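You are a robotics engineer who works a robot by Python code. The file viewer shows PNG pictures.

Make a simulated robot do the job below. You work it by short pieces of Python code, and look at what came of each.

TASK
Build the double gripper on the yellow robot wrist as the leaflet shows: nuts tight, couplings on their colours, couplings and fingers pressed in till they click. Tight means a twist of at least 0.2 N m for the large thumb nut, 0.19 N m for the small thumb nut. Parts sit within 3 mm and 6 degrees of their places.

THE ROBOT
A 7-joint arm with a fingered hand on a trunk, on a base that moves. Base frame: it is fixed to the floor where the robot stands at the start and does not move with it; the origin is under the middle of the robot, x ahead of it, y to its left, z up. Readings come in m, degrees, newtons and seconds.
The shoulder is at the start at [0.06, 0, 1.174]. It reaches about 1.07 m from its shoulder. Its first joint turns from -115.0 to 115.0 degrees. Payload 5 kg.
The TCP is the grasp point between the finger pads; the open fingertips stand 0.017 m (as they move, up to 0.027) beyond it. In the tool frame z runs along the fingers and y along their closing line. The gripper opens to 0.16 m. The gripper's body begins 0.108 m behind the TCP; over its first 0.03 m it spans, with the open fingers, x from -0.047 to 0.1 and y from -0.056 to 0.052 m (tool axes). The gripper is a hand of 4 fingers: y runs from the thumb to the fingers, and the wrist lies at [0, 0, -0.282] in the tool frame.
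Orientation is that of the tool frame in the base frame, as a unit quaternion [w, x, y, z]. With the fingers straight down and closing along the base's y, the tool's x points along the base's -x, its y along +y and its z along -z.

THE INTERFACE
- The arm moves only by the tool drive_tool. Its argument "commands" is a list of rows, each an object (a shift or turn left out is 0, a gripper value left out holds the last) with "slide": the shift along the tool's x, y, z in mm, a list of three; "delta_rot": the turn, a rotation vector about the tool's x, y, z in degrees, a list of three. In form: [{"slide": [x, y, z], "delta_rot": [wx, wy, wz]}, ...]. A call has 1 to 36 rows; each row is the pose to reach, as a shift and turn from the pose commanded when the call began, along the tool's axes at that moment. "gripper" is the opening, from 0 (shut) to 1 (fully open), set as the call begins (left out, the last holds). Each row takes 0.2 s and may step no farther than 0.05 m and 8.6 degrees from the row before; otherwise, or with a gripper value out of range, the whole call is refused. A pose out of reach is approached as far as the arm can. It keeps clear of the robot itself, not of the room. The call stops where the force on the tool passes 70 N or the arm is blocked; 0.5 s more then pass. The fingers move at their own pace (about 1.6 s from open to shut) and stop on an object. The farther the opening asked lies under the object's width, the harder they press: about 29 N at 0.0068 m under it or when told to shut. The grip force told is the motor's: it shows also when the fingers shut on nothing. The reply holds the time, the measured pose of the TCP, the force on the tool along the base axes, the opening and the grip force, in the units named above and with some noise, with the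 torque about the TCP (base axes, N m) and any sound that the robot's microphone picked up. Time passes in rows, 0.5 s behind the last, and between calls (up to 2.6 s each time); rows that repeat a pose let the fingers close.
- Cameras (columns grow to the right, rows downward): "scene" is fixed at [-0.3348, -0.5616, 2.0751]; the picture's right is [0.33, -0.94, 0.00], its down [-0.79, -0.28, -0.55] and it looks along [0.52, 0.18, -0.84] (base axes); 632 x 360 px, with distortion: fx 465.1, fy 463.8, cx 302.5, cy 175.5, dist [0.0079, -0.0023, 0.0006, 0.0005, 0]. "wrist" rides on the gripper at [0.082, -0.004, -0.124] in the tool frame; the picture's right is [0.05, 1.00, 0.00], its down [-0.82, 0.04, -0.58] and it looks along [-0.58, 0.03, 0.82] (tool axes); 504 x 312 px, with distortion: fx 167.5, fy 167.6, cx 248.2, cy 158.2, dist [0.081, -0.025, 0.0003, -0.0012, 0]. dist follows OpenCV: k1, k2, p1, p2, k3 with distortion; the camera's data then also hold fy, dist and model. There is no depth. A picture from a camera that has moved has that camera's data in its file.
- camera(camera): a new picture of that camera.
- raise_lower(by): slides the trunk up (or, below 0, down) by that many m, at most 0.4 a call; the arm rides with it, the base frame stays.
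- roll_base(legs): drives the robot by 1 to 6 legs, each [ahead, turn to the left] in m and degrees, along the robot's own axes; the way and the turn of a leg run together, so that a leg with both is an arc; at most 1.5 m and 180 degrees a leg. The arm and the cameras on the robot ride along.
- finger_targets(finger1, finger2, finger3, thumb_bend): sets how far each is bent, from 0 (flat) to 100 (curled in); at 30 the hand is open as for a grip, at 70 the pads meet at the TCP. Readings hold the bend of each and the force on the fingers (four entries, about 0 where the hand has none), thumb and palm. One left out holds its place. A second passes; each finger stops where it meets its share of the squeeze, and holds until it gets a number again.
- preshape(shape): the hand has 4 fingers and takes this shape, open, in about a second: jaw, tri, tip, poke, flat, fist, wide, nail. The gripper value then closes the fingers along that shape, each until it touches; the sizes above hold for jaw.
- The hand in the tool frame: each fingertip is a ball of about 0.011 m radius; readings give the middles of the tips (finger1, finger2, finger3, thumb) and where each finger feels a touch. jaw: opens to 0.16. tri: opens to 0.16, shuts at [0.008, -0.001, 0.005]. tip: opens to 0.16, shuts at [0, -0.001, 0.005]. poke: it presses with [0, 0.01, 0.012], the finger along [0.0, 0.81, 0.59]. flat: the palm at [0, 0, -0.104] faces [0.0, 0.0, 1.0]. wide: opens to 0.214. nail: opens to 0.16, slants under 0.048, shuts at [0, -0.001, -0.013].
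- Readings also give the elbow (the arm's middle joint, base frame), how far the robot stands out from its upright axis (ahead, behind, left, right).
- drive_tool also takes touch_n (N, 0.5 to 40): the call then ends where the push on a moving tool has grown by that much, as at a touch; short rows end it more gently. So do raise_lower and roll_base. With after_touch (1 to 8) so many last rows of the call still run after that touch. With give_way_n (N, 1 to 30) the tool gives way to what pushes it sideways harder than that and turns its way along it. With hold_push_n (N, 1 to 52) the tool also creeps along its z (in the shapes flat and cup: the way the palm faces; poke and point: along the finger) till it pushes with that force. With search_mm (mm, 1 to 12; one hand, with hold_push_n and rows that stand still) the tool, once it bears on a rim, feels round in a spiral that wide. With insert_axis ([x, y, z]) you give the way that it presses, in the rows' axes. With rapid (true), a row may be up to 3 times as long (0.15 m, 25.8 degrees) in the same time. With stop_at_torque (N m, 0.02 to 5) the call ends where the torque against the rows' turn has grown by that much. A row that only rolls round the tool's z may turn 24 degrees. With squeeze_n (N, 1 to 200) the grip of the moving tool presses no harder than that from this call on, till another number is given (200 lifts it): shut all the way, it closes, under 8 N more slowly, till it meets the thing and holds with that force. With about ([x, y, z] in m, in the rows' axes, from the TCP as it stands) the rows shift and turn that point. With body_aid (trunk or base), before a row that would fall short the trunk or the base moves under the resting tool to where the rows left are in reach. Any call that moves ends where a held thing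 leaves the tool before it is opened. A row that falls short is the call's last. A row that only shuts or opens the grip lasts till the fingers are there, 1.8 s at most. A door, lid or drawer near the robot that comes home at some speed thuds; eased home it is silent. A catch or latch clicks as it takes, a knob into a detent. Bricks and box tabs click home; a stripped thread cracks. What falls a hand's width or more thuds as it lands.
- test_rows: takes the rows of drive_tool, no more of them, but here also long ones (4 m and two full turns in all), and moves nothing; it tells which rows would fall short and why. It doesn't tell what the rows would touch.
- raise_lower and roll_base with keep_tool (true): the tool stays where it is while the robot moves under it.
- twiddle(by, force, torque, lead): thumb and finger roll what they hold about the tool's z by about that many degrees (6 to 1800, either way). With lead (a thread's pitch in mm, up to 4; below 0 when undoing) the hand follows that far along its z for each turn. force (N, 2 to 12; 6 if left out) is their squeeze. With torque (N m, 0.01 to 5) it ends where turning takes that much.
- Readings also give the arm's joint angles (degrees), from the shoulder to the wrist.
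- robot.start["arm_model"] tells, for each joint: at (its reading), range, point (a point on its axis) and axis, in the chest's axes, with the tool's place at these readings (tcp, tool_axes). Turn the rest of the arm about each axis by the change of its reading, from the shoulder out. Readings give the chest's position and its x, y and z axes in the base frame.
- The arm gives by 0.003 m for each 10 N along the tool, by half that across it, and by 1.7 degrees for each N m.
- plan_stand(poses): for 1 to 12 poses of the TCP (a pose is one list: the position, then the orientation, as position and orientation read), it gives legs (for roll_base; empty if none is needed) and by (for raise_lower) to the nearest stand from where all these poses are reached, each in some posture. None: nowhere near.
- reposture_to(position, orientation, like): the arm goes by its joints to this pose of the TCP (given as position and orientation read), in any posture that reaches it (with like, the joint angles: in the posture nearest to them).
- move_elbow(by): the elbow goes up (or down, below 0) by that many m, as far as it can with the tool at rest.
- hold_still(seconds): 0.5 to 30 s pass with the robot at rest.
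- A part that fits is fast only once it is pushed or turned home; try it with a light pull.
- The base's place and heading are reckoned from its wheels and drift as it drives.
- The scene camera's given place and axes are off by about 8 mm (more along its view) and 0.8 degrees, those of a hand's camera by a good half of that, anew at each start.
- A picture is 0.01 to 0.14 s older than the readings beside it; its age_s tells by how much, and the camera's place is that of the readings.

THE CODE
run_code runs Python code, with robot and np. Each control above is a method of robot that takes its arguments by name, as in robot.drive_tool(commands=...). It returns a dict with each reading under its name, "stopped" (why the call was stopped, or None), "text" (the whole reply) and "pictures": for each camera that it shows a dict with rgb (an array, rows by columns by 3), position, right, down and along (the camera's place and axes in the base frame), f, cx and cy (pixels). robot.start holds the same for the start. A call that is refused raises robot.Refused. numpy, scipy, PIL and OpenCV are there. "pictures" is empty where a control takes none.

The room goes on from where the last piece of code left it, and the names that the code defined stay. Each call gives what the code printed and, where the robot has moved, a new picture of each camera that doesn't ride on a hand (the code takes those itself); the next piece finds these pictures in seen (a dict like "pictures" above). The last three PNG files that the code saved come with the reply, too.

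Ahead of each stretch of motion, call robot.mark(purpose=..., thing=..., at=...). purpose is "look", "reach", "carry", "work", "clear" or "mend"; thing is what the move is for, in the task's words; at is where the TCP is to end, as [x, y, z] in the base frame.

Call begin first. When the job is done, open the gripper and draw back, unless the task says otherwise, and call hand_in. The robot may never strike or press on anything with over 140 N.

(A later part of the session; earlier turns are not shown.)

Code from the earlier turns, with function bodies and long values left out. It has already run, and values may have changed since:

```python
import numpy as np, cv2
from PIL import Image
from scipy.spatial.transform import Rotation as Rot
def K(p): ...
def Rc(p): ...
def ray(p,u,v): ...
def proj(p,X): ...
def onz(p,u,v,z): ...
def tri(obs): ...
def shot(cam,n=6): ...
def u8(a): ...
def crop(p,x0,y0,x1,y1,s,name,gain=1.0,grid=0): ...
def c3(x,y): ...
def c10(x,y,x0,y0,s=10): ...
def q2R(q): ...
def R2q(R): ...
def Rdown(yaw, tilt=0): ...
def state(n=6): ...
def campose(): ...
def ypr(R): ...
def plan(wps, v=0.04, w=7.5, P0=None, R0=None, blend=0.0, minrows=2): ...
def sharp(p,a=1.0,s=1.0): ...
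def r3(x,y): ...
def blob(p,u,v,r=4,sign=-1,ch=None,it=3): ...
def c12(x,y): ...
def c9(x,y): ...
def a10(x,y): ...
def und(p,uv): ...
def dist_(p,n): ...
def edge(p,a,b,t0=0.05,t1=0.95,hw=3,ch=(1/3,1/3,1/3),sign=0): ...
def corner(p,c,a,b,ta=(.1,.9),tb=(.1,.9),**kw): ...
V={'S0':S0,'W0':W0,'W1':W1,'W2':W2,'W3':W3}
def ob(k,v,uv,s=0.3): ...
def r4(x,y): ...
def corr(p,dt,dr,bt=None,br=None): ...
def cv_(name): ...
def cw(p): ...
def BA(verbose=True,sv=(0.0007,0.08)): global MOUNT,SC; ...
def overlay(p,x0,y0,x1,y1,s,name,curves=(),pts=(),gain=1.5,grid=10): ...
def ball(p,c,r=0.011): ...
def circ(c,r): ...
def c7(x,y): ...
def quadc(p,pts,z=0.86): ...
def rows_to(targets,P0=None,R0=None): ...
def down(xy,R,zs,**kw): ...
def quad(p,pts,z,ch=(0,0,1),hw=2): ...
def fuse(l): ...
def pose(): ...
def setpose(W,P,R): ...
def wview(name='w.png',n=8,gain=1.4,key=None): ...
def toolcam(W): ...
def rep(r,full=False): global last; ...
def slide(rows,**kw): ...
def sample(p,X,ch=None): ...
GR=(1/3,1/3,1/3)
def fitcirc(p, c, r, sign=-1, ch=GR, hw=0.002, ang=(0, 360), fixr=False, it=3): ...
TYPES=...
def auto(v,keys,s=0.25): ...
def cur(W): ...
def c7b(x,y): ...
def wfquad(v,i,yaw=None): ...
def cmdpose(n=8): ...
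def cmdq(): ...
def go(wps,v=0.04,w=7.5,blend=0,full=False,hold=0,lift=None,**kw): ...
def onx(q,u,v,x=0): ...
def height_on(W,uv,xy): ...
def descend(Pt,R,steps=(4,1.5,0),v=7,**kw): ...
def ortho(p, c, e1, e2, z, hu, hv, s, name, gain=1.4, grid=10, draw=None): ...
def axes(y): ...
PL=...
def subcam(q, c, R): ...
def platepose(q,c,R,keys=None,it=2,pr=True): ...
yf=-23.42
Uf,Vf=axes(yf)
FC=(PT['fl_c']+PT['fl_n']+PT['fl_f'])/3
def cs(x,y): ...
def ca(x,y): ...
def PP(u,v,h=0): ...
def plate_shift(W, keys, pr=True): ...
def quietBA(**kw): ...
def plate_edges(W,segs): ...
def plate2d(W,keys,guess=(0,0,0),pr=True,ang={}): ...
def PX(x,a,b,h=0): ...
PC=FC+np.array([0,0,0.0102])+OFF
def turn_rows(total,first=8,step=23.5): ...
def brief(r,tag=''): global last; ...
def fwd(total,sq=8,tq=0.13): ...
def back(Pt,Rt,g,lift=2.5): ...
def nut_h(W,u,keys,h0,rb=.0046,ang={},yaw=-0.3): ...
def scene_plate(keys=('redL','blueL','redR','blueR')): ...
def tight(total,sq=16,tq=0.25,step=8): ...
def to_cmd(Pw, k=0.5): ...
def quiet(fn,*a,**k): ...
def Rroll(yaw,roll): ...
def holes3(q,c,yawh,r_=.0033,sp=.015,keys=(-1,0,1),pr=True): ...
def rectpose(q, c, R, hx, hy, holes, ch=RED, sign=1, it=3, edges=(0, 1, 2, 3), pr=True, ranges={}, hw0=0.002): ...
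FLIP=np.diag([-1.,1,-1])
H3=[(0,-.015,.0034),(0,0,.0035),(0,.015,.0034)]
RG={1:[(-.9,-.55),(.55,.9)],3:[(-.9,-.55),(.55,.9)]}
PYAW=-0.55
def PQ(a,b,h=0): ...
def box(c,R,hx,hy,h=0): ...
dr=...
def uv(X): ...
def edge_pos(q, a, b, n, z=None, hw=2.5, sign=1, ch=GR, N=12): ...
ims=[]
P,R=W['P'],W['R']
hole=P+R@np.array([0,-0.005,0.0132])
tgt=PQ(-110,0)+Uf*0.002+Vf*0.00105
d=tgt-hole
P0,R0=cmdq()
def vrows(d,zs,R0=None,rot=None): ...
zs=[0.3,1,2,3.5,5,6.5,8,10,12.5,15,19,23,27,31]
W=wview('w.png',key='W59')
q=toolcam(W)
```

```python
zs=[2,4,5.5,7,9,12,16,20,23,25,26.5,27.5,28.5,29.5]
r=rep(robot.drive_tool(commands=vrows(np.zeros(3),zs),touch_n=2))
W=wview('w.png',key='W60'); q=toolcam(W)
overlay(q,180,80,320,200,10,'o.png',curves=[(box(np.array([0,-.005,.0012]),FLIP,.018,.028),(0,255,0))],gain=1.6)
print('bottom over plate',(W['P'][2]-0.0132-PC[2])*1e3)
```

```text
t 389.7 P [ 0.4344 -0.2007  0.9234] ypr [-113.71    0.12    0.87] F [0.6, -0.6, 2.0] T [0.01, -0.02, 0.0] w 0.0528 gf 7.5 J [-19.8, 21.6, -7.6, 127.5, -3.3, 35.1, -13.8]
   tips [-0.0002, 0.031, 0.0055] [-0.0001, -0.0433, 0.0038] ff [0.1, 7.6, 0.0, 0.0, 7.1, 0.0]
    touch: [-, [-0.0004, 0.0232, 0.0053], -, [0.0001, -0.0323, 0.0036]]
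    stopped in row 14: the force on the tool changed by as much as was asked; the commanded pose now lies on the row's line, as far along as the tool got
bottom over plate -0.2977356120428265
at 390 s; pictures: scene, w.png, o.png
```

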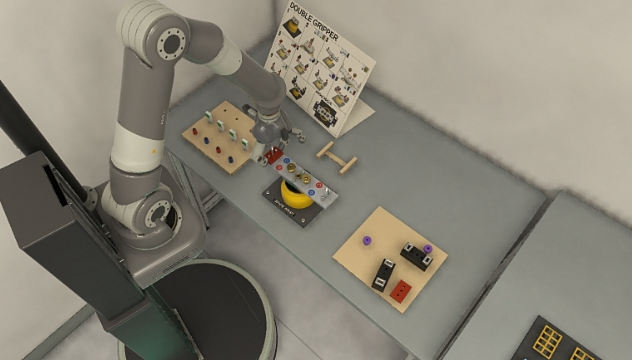

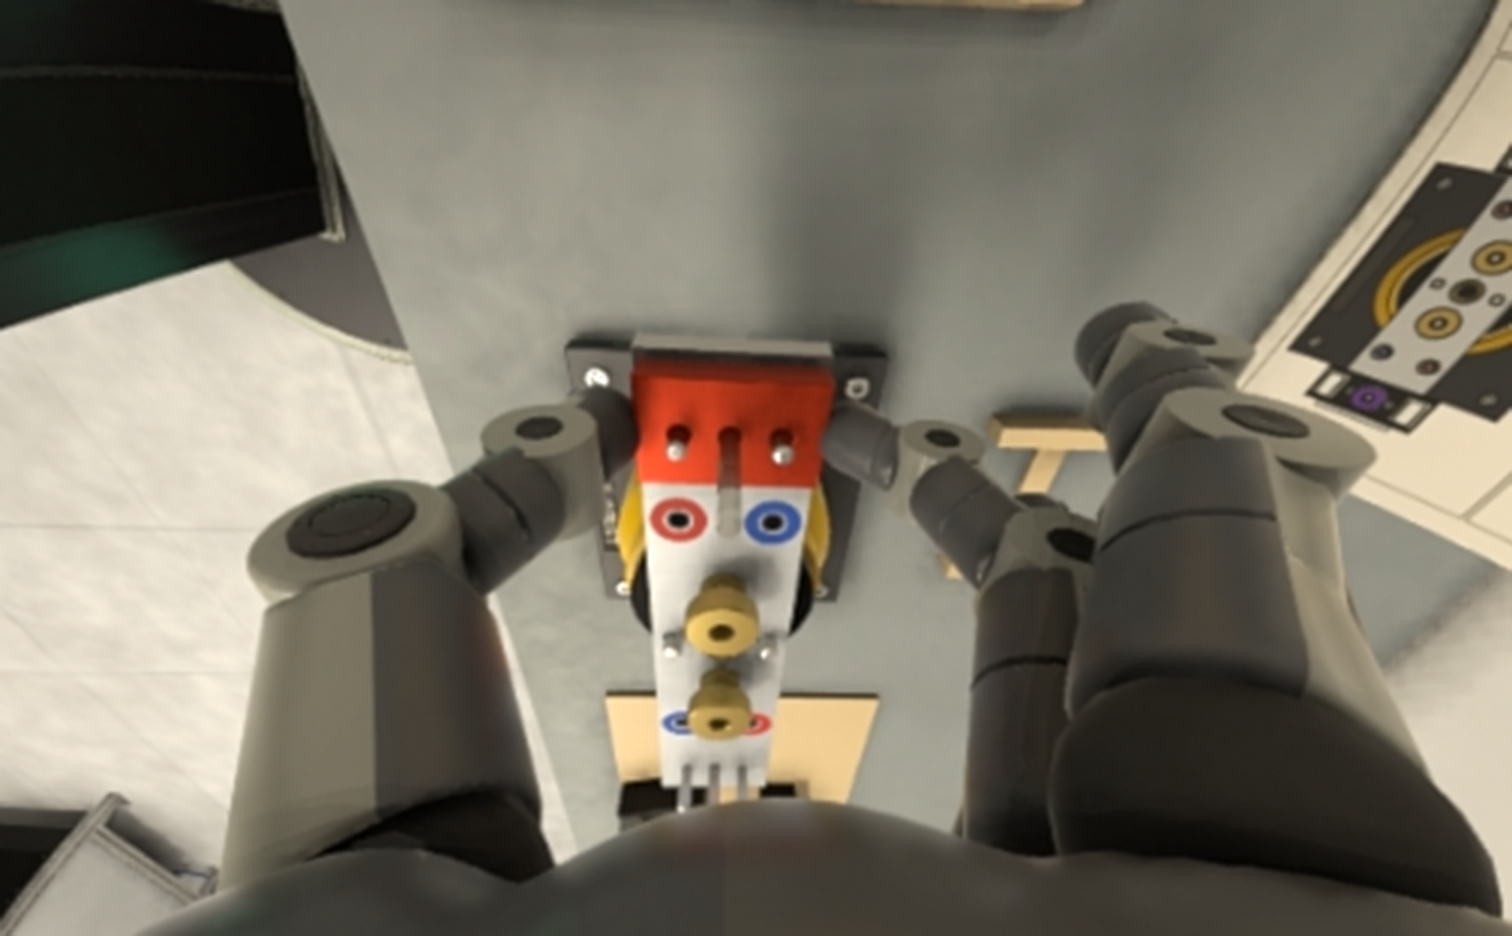

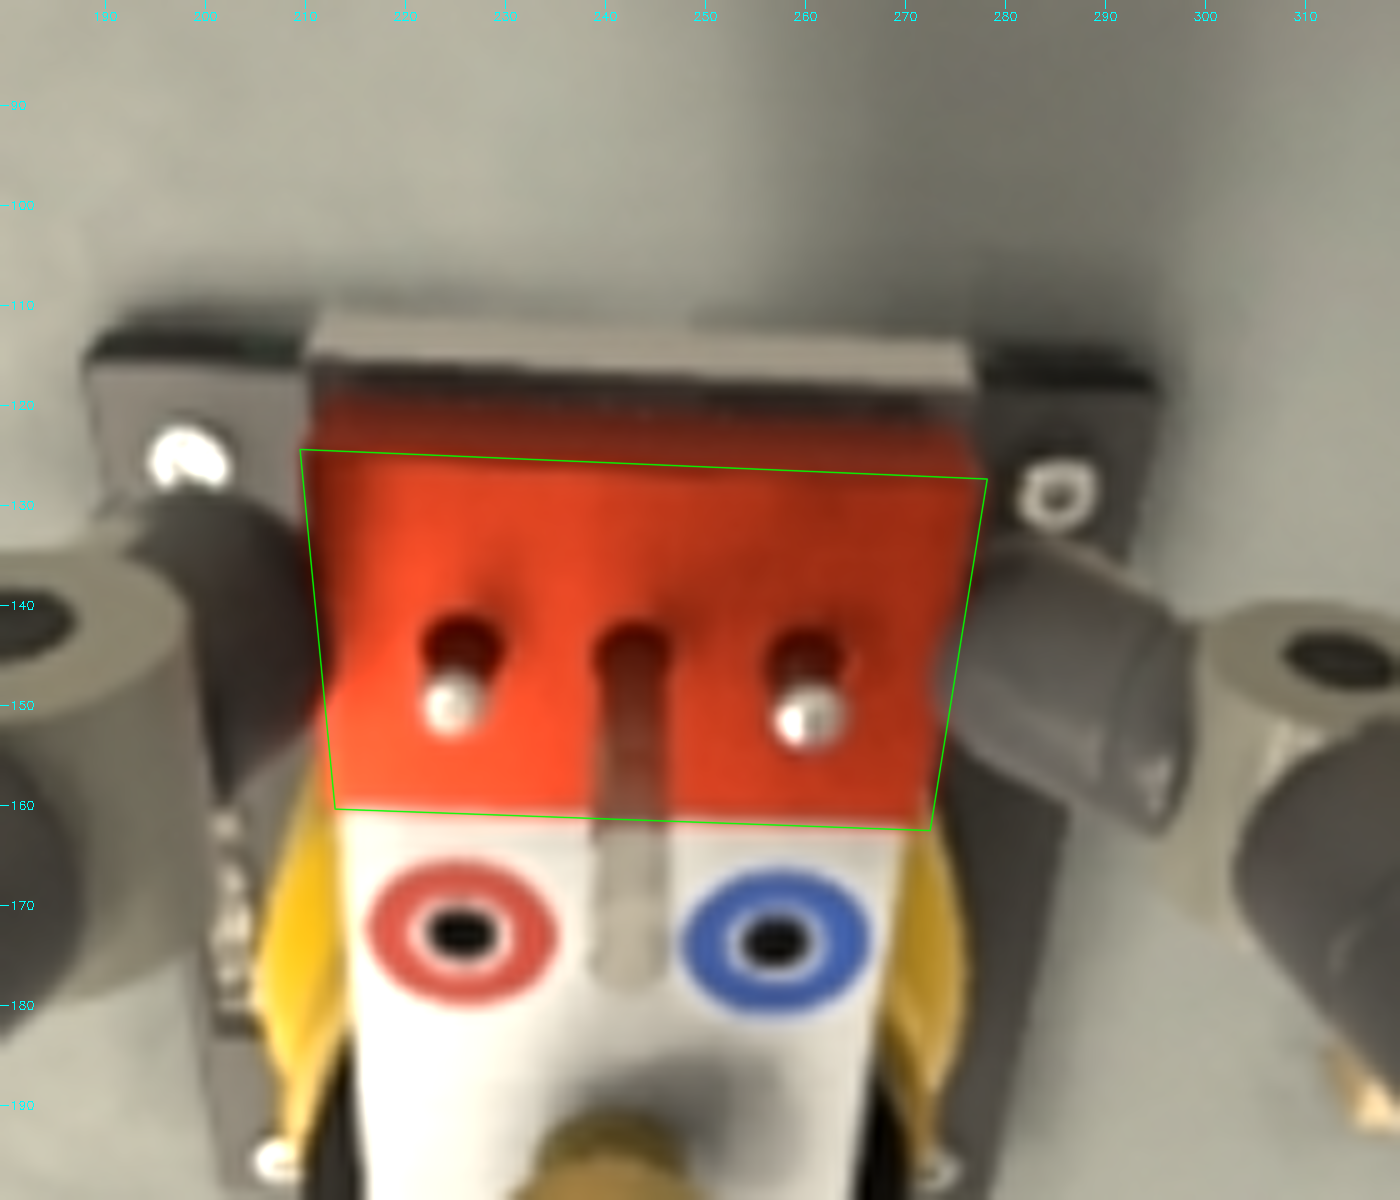

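```python
W=V['W60']; q=cw(W)
print(PL); print(TYPES)
x=plate2d(W,['redL','blueL'],guess=(0,0,PYAW))
for k in ['redL','blueL']:
    a,b,r_=PL[k]; c,rr,e=fitcirc(q,PQ(a,b),r_,*TYPES[k][1:],hw=.003); c2,r2_,e2=fitcirc(q,c,.004,-1,GR,hw=.002); print(k,uv(c).round(2),round(rr*1e3,2),uv(c2).round(2),round(r2_*1e3,2))
for v_ in(-15,0,15):
    c,rr,e=fitcirc(q,PQ(-108.3,v_,12),.0034,-1,(1,-.3,-.3),hw=.0015,ang=(yf+90-80,yf+90+80),fixr=True); print('hole',uv(c).round(2),e)
print('stud top',uv(onz(q,242.4,175.3,PC[2]+.053)))
```

```text
{'ph_n': (0, -20.4, 0.0043), 'ph_f': (0, 20.4, 0.0043), 'ph_l': (-30, 0, 0.0043), 'ph_r': (30, 0, 0.0043), 'redL': (-66, -17, 0.0102), 'blueL': (-66, 17, 0.0102), 'redR': (66, 17, 0.0102), 'blueR': (66, -17, 0.0102)}
{'fl_c': (0.0098, -1, (0.3333333333333333, 0.3333333333333333, 0.3333333333333333)), 'fl_n': (0.004, -1, (0.3333333333333333, 0.3333333333333333, 0.3333333333333333)), 'fl_f': (0.004, -1, (0.3333333333333333, 0.3333333333333333, 0.3333333333333333)), 'ph_n': (0.004, -1, (0.3333333333333333, 0.3333333333333333, 0.3333333333333333)), 'ph_f': (0.004, -1, (0.3333333333333333, 0.3333333333333333, 0.3333333333333333)), 'ph_l': (0.004, -1, (0.3333333333333333, 0.3333333333333333, 0.3333333333333333)), 'ph_r': (0.004, -1, (0.3333333333333333, 0.3333333333333333, 0.3333333333333333)), 'ph_c': (0.0098, -1, (0.3333333333333333, 0.3333333333333333, 0.3333333333333333)), 'redL': (0.0102, 1, (1, -0.5, -0.5)), 'redR': (0.0102, 1, (1, -0.5, -0.5)), 'blueL': (0.0102, 1, (-0.8, -0.2, 1)), 'blueR': (0.0102, 1, (-0.8, -0.2, 1)), 'scBL': (0.006, 1, (0.3333333333333333, 0.3333333333333333, 0.3333333333333333)), 'scNL': (0.006, 1, (0.3333333333333333, 0.3333333333333333, 0.3333333333333333)), 'scNR': (0.006, 1, (0.3333333333333333, 0.3333333333333333, 0.3333333333333333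)), 'scBR': (0.006, 1, (0.3333333333333333, 0.3333333333333333, 0.3333333333333333))}
plate u,v,yaw [ 1.6   0.25 -0.91] res [[0.0, 0.1], [-0.0, -0.1]]
redL [-64.65 -15.77   0.  ] 9.99 [-64.86 -15.88   0.  ] 3.43
blueL [-64.1   18.35   0.  ] 10.29 [-64.59  17.93   0.  ] 3.48
hole [-107.69  -13.09   12.  ] 0.22481542282217462
hole [-107.29    1.59   12.  ] 0.2233352601586864
hole [-107.34   16.93   12.  ] 0.27714828745740183
stud top [-108.0207621     1.88074333   53.        ]
at 390 s; pictures: none, as the robot has not moved
```

```python
SU=109.0
r2c=np.array([0.1685,-0.6671,0.8183])
robot.mark(purpose='clear',thing='red spacer',at=[0.434,-0.2,1.0])
r=rep(robot.preshape(shape='nail'))
print(last['fingertips'],last['bend'])
P0,R0=cmdq()
H=r2c.copy(); H[2]=0.872
robot.mark(purpose='reach',thing='second red spacer',at=[float(H[0]),float(H[1]),0.815])
A=P0+(H-P0)*0.08; A[2]=1.0
B=P0+(H-P0)*0.52; B[2]=1.0
C=P0+(H-P0)*0.92; C[2]=0.915
r=go([(A,Rdown(-122)),(B,Rdown(-208)),(C,Rdown(-280)),(H,Rdown(-291))],v=0.03,w=8,blend=1.5,lift=[8,28,52],gripper=0.42)
print(last['fingertips'],last['bend'])
W=wview('w.png',key='W61')
```

```text
t 390.6 P [ 0.4343 -0.2005  0.9231] ypr [-113.71    0.12    0.86] F [0.2, -0.9, -0.2] T [-0.02, -0.02, 0.02] w 0.1594 gf 0.1 J [-19.8, 21.7, -7.6, 127.5, -3.3, 35.1, -13.8]
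   tips [0.0006, 0.0885, 0.0075] [-0.0004, -0.0891, 0.0061] ff [0.0, 0.0, 0.1, 0.1, 0.0, 0.0]
[[0.0306, 0.1226, -0.0127], [0.0006, 0.0885, 0.0075], [-0.0303, 0.1236, -0.0135], [-0.0004, -0.0891, 0.0061]] [4.0, 31.0, 1.0, 32.0]
t 396.8 P [ 0.1683 -0.6673  0.8712] ypr [69.05 -0.55  0.19] F [0.9, 0.2, -0.8] T [0.0, -0.01, 0.0] w 0.0669 gf 0.0 J [16.6, 60.1, -43.0, 80.7, 26.4, 67.3, 76.3]
   tips [-0.0004, 0.0442, 0.003] [-0.0009, -0.046, 0.0005] ff [0.1, 0.0, 0.0, 0.1, 0.1, 0.0]
    err to target (mm) [-0.2 -0.2 -0.8]
[[0.0309, 0.1259, -0.0148], [-0.0004, 0.0442, 0.003], [-0.0294, 0.1251, -0.0151], [-0.0009, -0.046, 0.0005]] [2.0, 54.0, 1.0, 50.0]
at 397 s; pictures: scene, w.png
```

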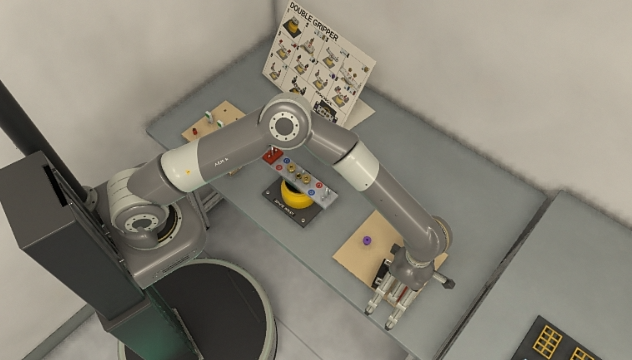

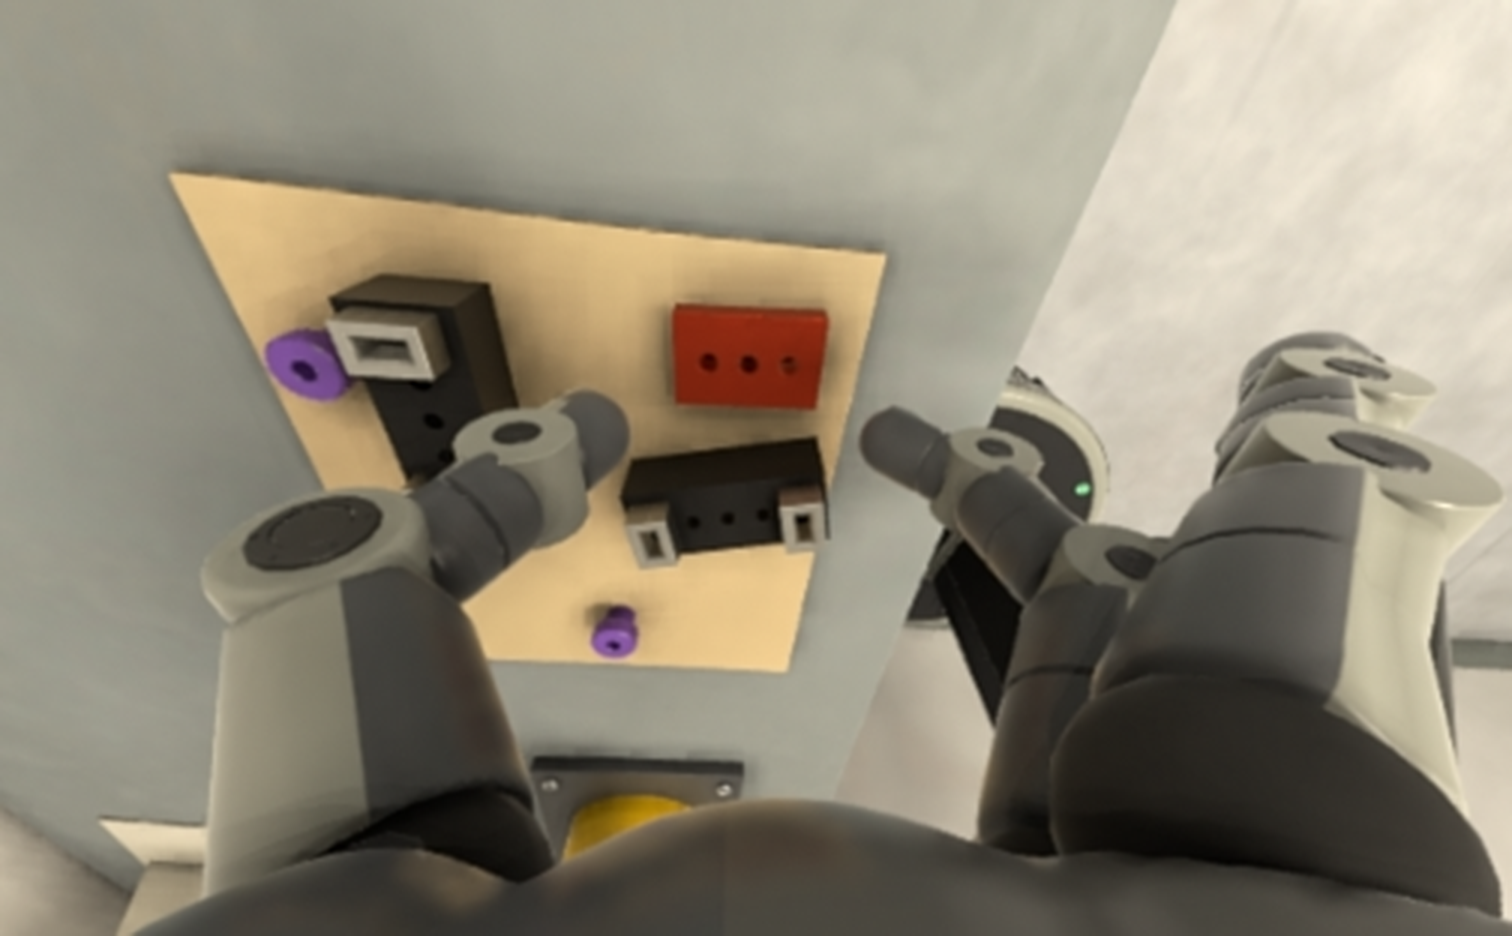

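```python
W=wview(None,n=16,key='W61')
a=crop(W,140,115,220,195,11,'a.png',gain=2.0,grid=10); b=crop(W,280,115,360,195,11,'b.png',gain=1.7,grid=10)
Image.fromarray(np.hstack([a,b])).save('o.png')
q=cw(W)
c2,y2=holes3(q,r2c,-21)
cb,Rb=rectpose(q,c2,Rot.from_euler('z',y2-90,degrees=True).as_matrix(),0.018,0.028,[],ch=(1,-1,0))
ortho(q,FC+Uf*0.39+Vf*0.0,Uf,Vf,0.8348,85,125,4.2,'o2.png',gain=2.2)
import os; os.remove('a.png'); os.remove('b.png')
```

```text
hole [ 0.1536 -0.6623  0.8183] 3.25 0.34
   hole [ 0.1677 -0.6672  0.8183] 3.2 0.3
   hole [ 0.1818 -0.6729  0.8183] 3.31 0.28
   centre [ 0.1677 -0.6675  0.8183] dir -20.66 span 0.0301
   block [ 167.9 -668.1  815.9] tilt x,y,yaw [-179.75  -10.13   68.8 ] rms 0.14 grow 0.04
at 397 s; pictures: o.png, o2.png
```

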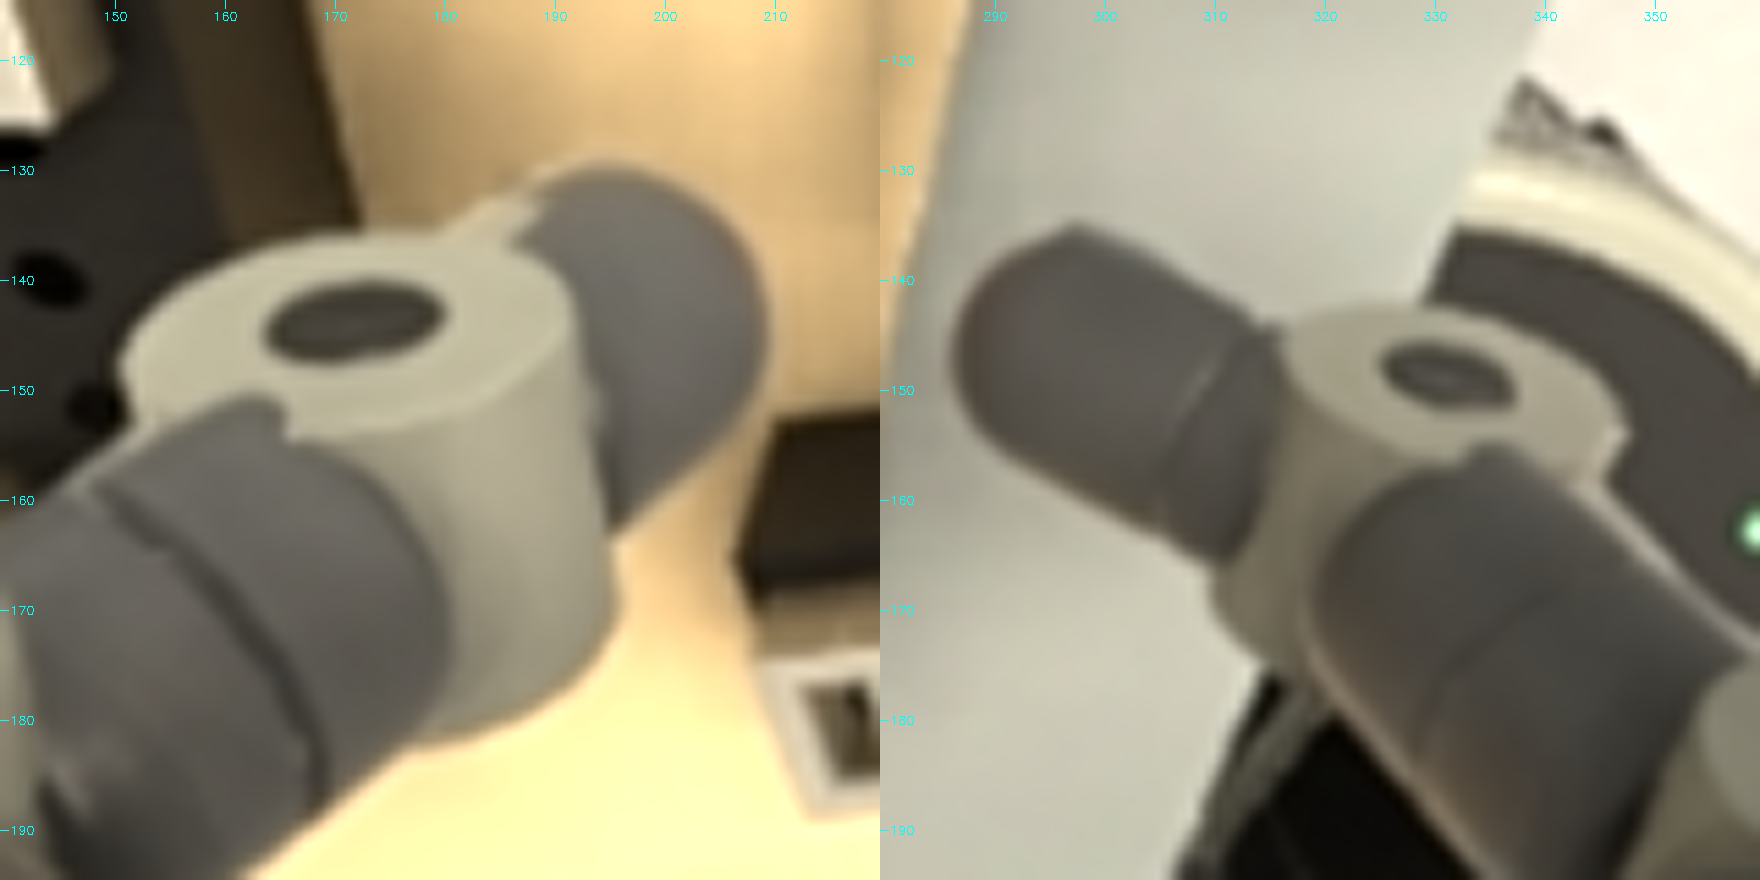

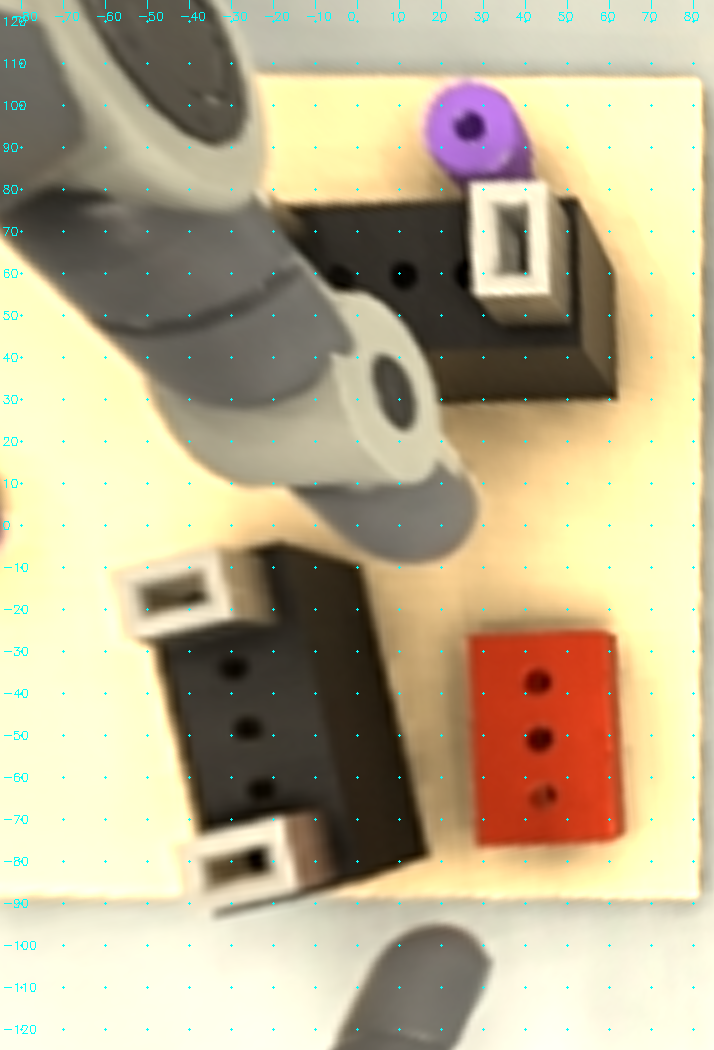

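```python
W=V['W61']; q=cw(W); t=toolcam(W)
def fuv(X): return np.array([(X-FC)@Uf*1e3,(X-FC)@Vf*1e3,X[2]*1e3])
for px in[(391.5,0.5),(345,103),(279,264)]: print('table edge',fuv(onz(q,*px,0.801)).round(0))
def onx(t,u,v,x):
    o,d=ray(t,u,v); return ((o+d*(x-o[0])/d[0])*1e3).round(1)
print('finger nail corner',[onx(t,297.5,135,x) for x in(0,.004,.006)])
print('finger knuckle',onx(t,331,149,.011),'thumb knuckle',onx(t,171.5,143.8,.0145),'thumb knuckle2',onx(t,104,177.5,.017),'finger k2',onx(t,377,187,.011))
print('thumb k edge',onx(t,150.5,148,.0145),onx(t,192,143,.0145),'thumb k2 edge',onx(t,67.5,192,.017),onx(t,108,163,.017))
k1c,k1y=holes3(q,FC*[1,1,0]+Uf*.364+Vf*-.0485+[0,0,.8348],yf+13)
print(fuv(k1c),k1y-yf, fuv(c2), y2-yf)
print(V['W61']['R'].T@(c2-W['P'])*1e3)
```

```text
table edge [ 533. -161.  801.]
table edge [ 449. -160.  801.]
table edge [  43. -162.  801.]
finger nail corner [array([ 0. , 48.3, 24.6]), array([ 4. , 45.6, 16.6]), array([ 6. , 44.2, 12.6])]
finger knuckle [ 11.   60.5 -18.4] thumb knuckle [ 14.5 -53.9 -25.5] thumb knuckle2 [ 17.  -70.5 -63.1] finger k2 [ 11.   69.7 -57.1]
thumb k edge [ 14.5 -64.6 -31.8] [ 14.5 -40.9 -23.2] thumb k2 edge [ 17.  -78.7 -72.6] [ 17.  -76.  -51.8]
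   hole [ 0.1786 -0.6074  0.8348] 4.94 0.55
   hole [ 0.1959 -0.6114  0.8348] 2.76 0.26
   hole [ 0.21   -0.6142  0.8348] 2.69 0.32
   centre [ 0.1948 -0.611   0.8348] dir -12.26 span 0.0321
[363.99910833 -49.48380867 834.8       ] 11.16122743396201 [426.58115557 -51.90752244 818.3       ] 2.758240919431522
[ 0.88969896  0.27602721 52.91779167]
at 397 s; pictures: none, as the robot has not moved
```

```python
W=V['W61']; P0,R0=cmdq()
Rg=Rroll(y2+90,-1.6)
T=c2.copy(); T[2]=0.8345
T=T-Rg@np.array([-0.0005,-0.001,0])
T[:2]-= (pose()[0]-P0)[:2]*0.5
r=descend(T,Rg,steps=(5,2,0),v=8,gripper=0.365,touch_n=2)
print(last['fingertips'],last['bend'])
W=wview('w.png',n=12,key='W62'); q=cw(W)
c2b,y2b=holes3(q,c2,y2)
print('in tool',(W['R'].T@(c2b-W['P'])*1e3).round(1))
a=crop(W,150,110,345,190,9,'o.png',gain=1.7,grid=10)
```

```text
t 398.8 P [ 0.1671 -0.6682  0.8351] ypr [ 6.905e+01 -5.000e-02  1.490e+00] F [0.2, 0.3, -0.8] T [0.02, -0.02, 0.0] w 0.0586 gf 0.1 J [16.8, 63.9, -42.1, 79.5, 28.2, 64.5, 77.6]
   tips [0.0, 0.0399, -0.004] [0.0001, -0.0424, -0.0049] ff [0.0, 0.0, 0.0, 0.0, 0.1, 0.1]
    err to target (mm) [ 0.1 -0.7  0.5]
[[0.0302, 0.1243, -0.0138], [0.0, 0.0399, -0.004], [-0.0299, 0.1232, -0.0141], [0.0001, -0.0424, -0.0049]] [1.0, 57.0, 2.0, 42.0]
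   hole [ 0.1538 -0.6618  0.8183] 2.95 0.56
   hole [ 0.1679 -0.6671  0.8183] 3.43 0.2
   hole [ 0.1819 -0.6724  0.8183] 3.43 0.16
   centre [ 0.1679 -0.6671  0.8183] dir -20.68 span 0.0301
in tool [-1.3 -0.7 16.8]
at 399 s; pictures: scene, w.png, o.png
```

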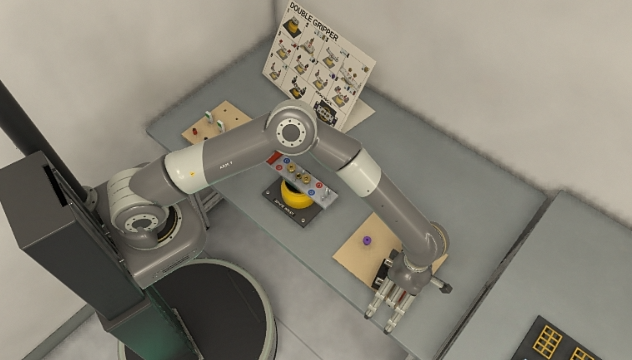

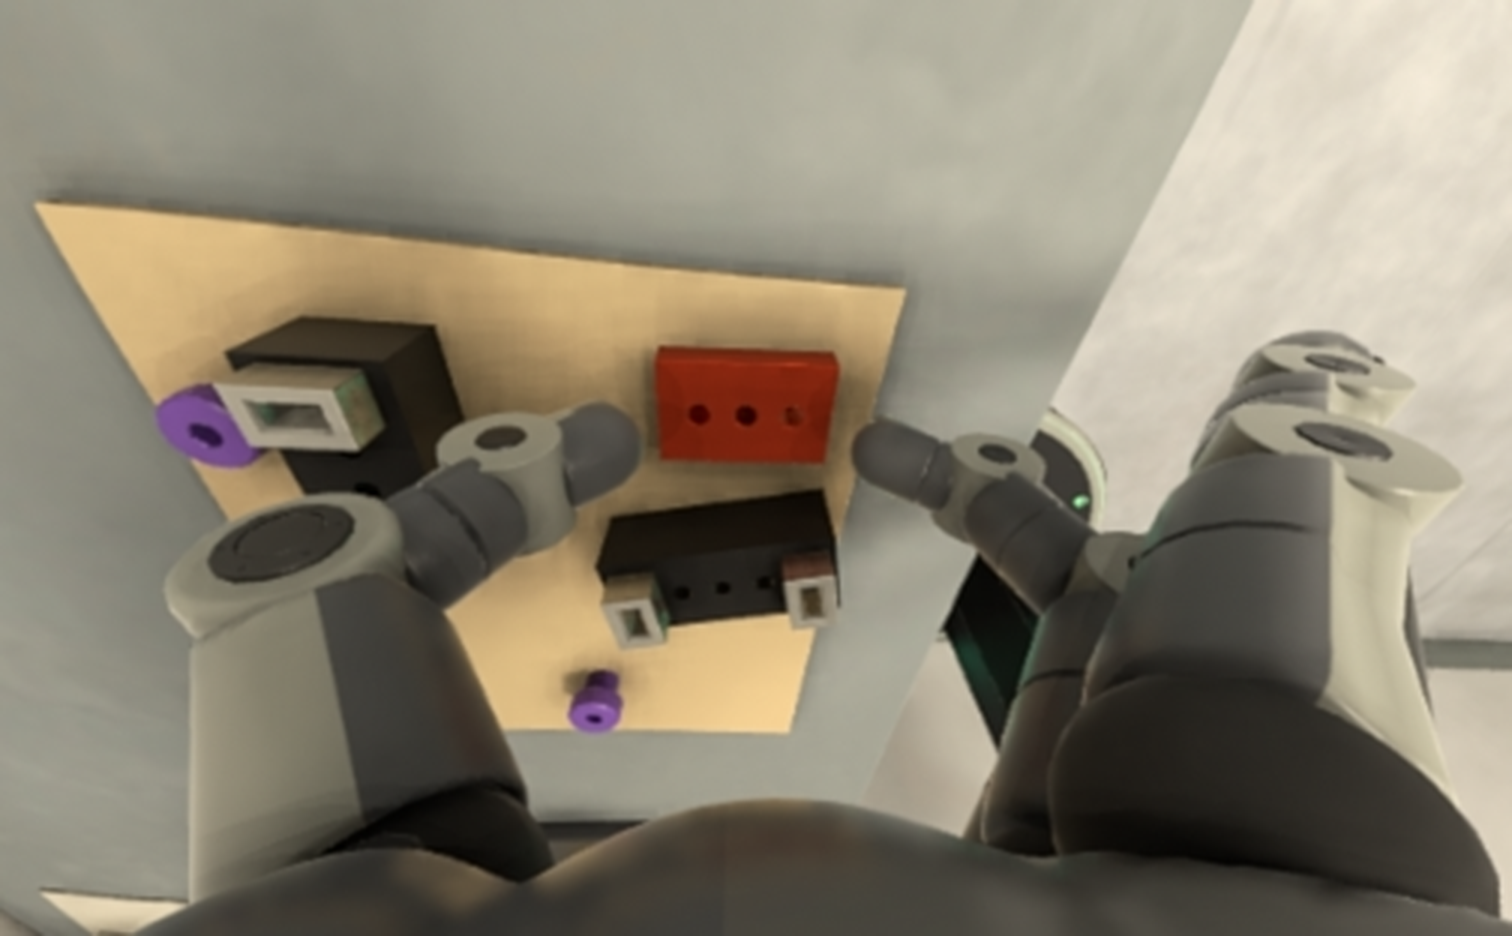

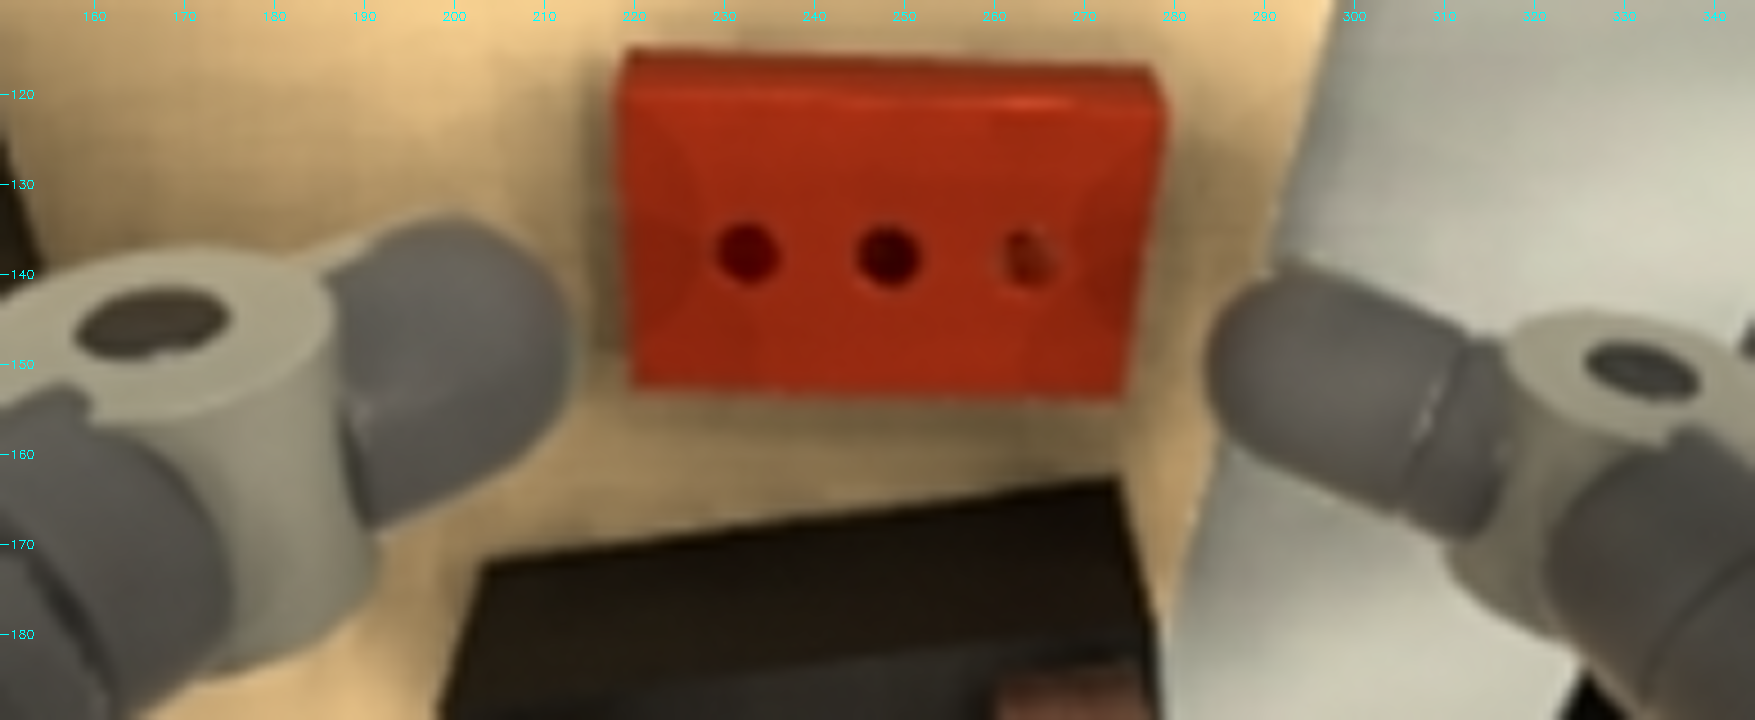

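```python
W=V['W62']; P0,R0=cmdq()
Rg=Rroll(y2b+90-0.2,-0.7)
T=c2b-Rg@np.array([-0.0002,-0.00125,-0.0045]); d=T-W['P']; d[2]=0; print(d*1e3)
rot=np.degrees(Rot.from_matrix(R0.T@Rg).as_rotvec()); print(rot)
r=rep(robot.drive_tool(commands=vrows(d,[2,5,9,13,16,18,19.5,21,22,23,24],R0,rot),touch_n=3))
print(last['fingertips'],last['bend'])
W=wview('w.png',n=8,key='W63'); q=cw(W)
a=crop(W,150,110,345,190,9,'o.png',gain=1.7,grid=10)
```

```text
[-0.55149651  1.45030434  0.        ]
[ 0.9177704   0.01092997 -0.07472964]
t 401.2 P [ 0.167  -0.6676  0.8144] ypr [69.14  0.13  0.59] F [0.3, -0.4, 1.9] T [-0.03, -0.07, -0.01] w 0.0578 gf 0.1 J [17.1, 65.5, -41.9, 79.8, 31.4, 62.7, 76.3]
   tips [0.0, 0.0399, -0.004] [0.0001, -0.0424, -0.0049] ff [0.0, 0.0, 0.0, 0.0, 1.7, 0.0]
    touch: [-, -, -, [-0.0021, -0.0415, 0.0092]]
    stopped in row 9: the force on the tool changed by as much as was asked; the commanded pose now lies on the row's line, as far along as the tool got
[[0.0302, 0.1243, -0.0138], [0.0, 0.0399, -0.004], [-0.0299, 0.1232, -0.0141], [0.0001, -0.0424, -0.0049]] [1.0, 57.0, 2.0, 42.0]
at 401 s; pictures: scene, w.png, o.png
```

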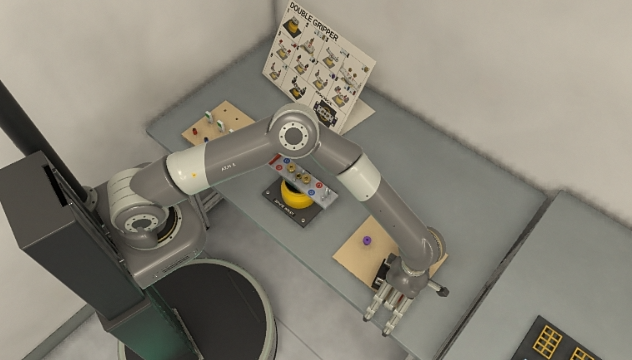

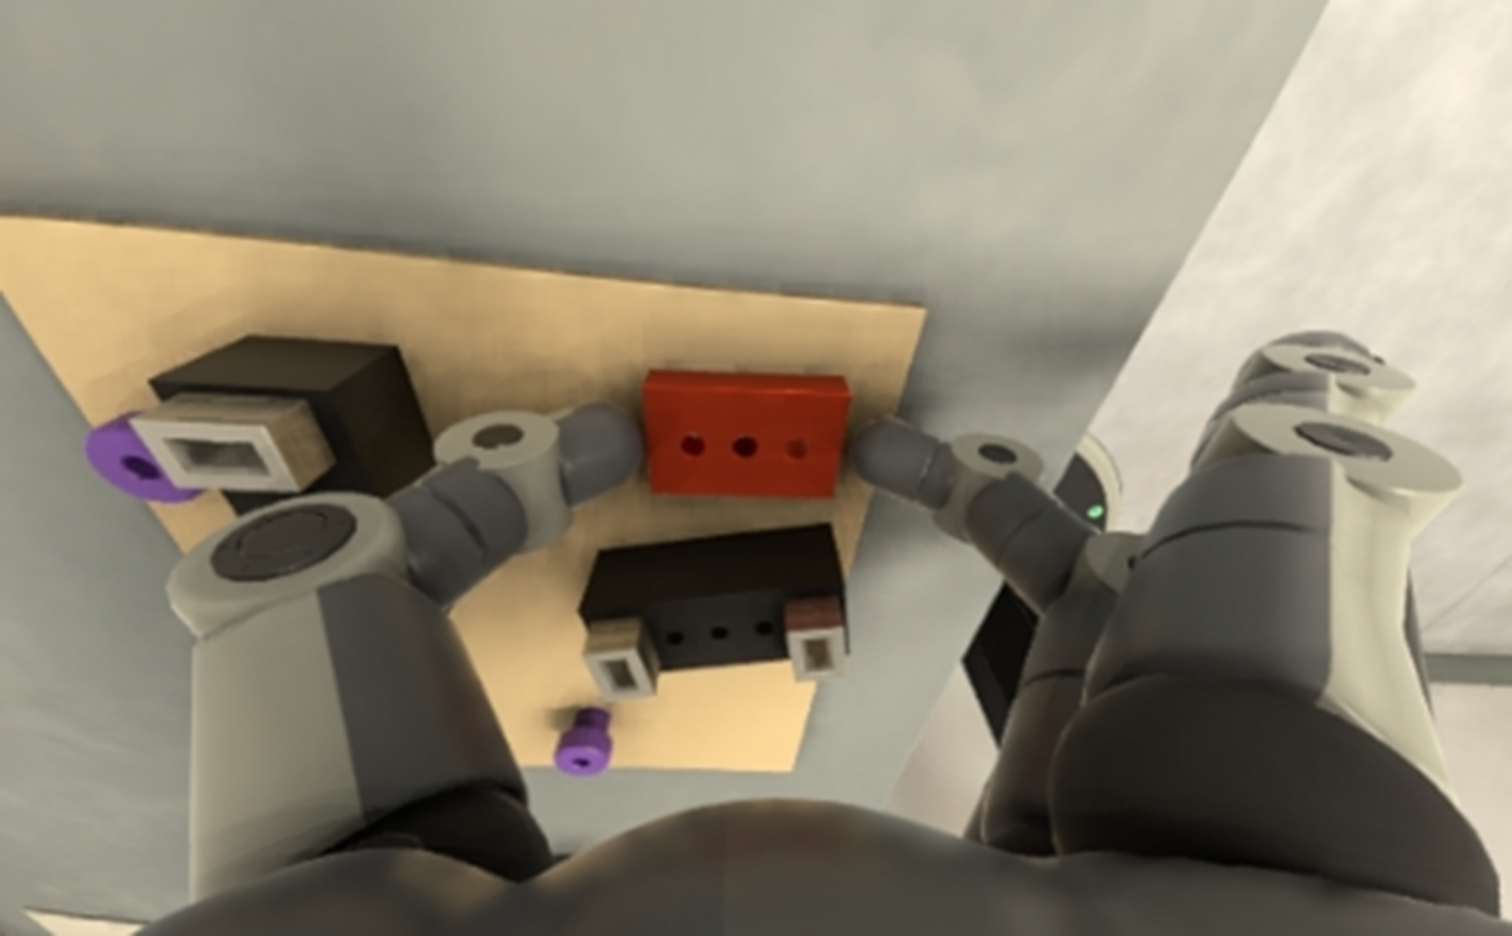

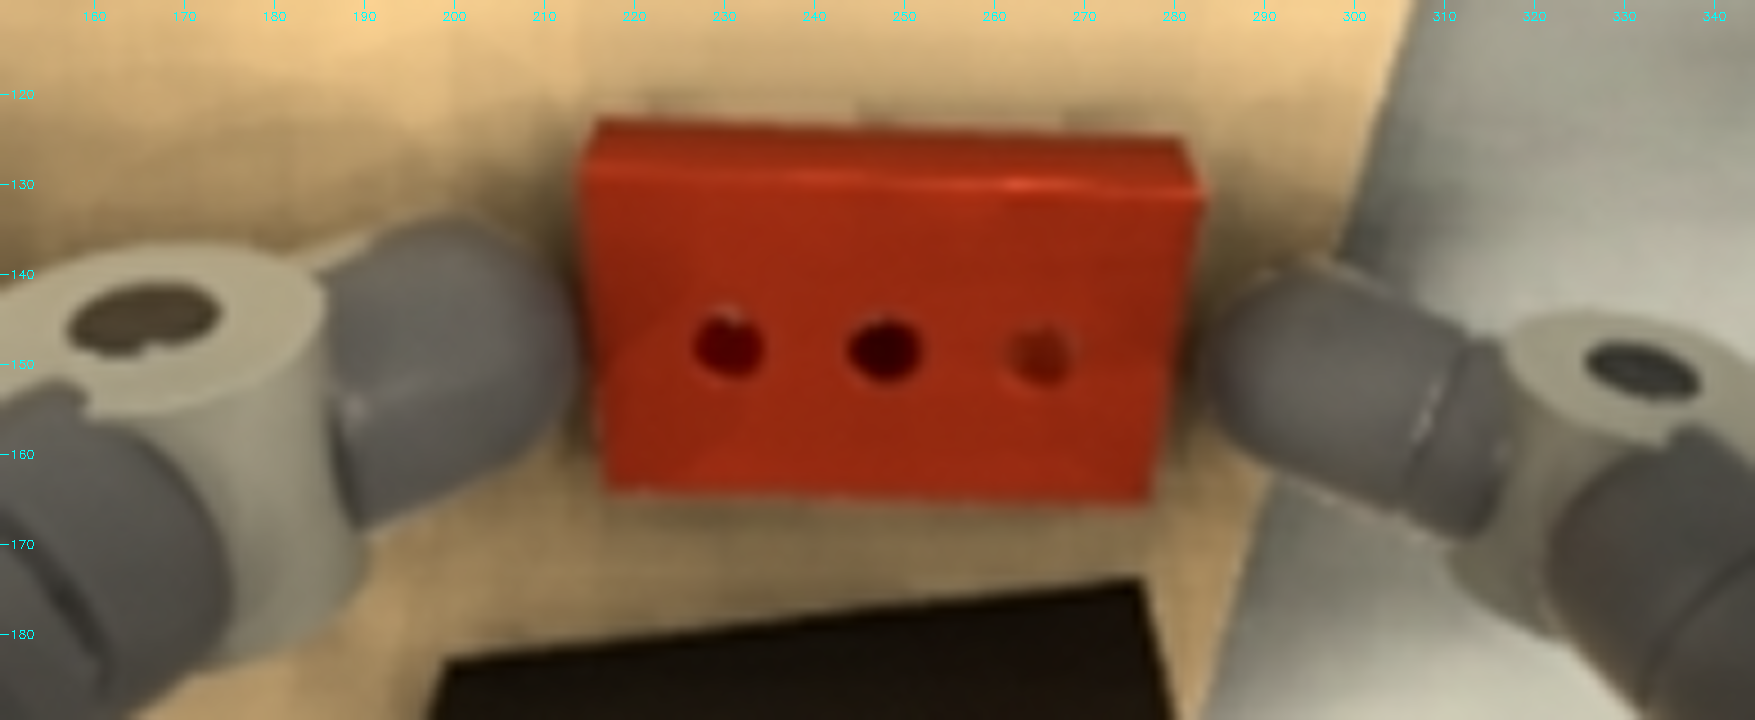

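```python
r=rep(robot.drive_tool(commands=[{'slide':[0,0,z]} for z in(1,2,3,3.8)],touch_n=7))
print(last['fingertips'],last['bend'])
r=rep(robot.drive_tool(commands=[{'slide':[0,0,0]}]*3,gripper=0,squeeze_n=5,hold_push_n=5))
print(last['fingertips'],last['bend'],last['finger forces'])
W=wview('w.png',n=8,key='W64'); q=toolcam(W)
c0=W['R'].T@(c2b-W['P']); print(c0*1e3)
cb,Rb=rectpose(q,c0,FLIP,0.018,0.028,H3[:2],ch=(1,-1,0),ranges=RG)
overlay(q,150,110,345,190,9,'o.png',curves=[(box(cb,Rb,.018,.028),(0,255,0))],gain=1.7)
```

```text
t 402.7 P [ 0.1666 -0.6671  0.8148] ypr [68.99  0.1   0.12] F [-0.7, 0.1, 4.6] T [-0.05, -0.14, 0.0] w 0.0581 gf 0.1 J [17.3, 65.3, -41.7, 80.1, 31.8, 62.4, 76.0]
   tips [0.0, 0.0399, -0.004] [0.0001, -0.0424, -0.0049] ff [0.1, 0.0, 0.0, 0.0, 3.8, 0.0]
    touch: [-, -, -, [-0.0009, -0.0414, 0.0089]]
    stopped in row 4: the force on the tool changed by as much as was asked; the commanded pose now lies on the row's line, as far along as the tool got
[[0.0302, 0.1243, -0.0138], [0.0, 0.0399, -0.004], [-0.0299, 0.1232, -0.0141], [0.0001, -0.0424, -0.0049]] [1.0, 57.0, 2.0, 42.0]
t 404.4 P [ 0.1651 -0.6664  0.8135] ypr [69.08  0.11  0.81] F [-2.3, 0.7, 6.9] T [0.02, 0.04, -0.03] w 0.047 gf 5.1 J [17.1, 65.7, -42.0, 79.8, 31.3, 62.7, 76.4]
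   tips [0.0002, 0.033, -0.0115] [0.0002, -0.037, -0.0115] ff [0.0, 7.4, 0.0, 0.0, 5.3, 0.1]
    mean force: [-1.03, 0.91, 4.57]
    touch: [-, [-0.0011, 0.0271, -0.0035], -, [0.0002, -0.0299, -0.0039]]
[[0.0298, 0.1054, -0.0007], [0.0002, 0.033, -0.0115], [-0.0301, 0.1053, 0.0002], [0.0002, -0.037, -0.0115]] [17.0, 63.0, 18.0, 47.0] [0.0, 7.4, 0.0, 0.0, 5.3, 0.1]
[-0.37216191 -2.73112446 -4.79355628]
   block [-1.6 -1.1 -2.5] tilt x,y,yaw [ 1.17 -1.01 -0.42] rms 0.2 grow 0.04
at 404 s; pictures: scene, w.png, o.png
```

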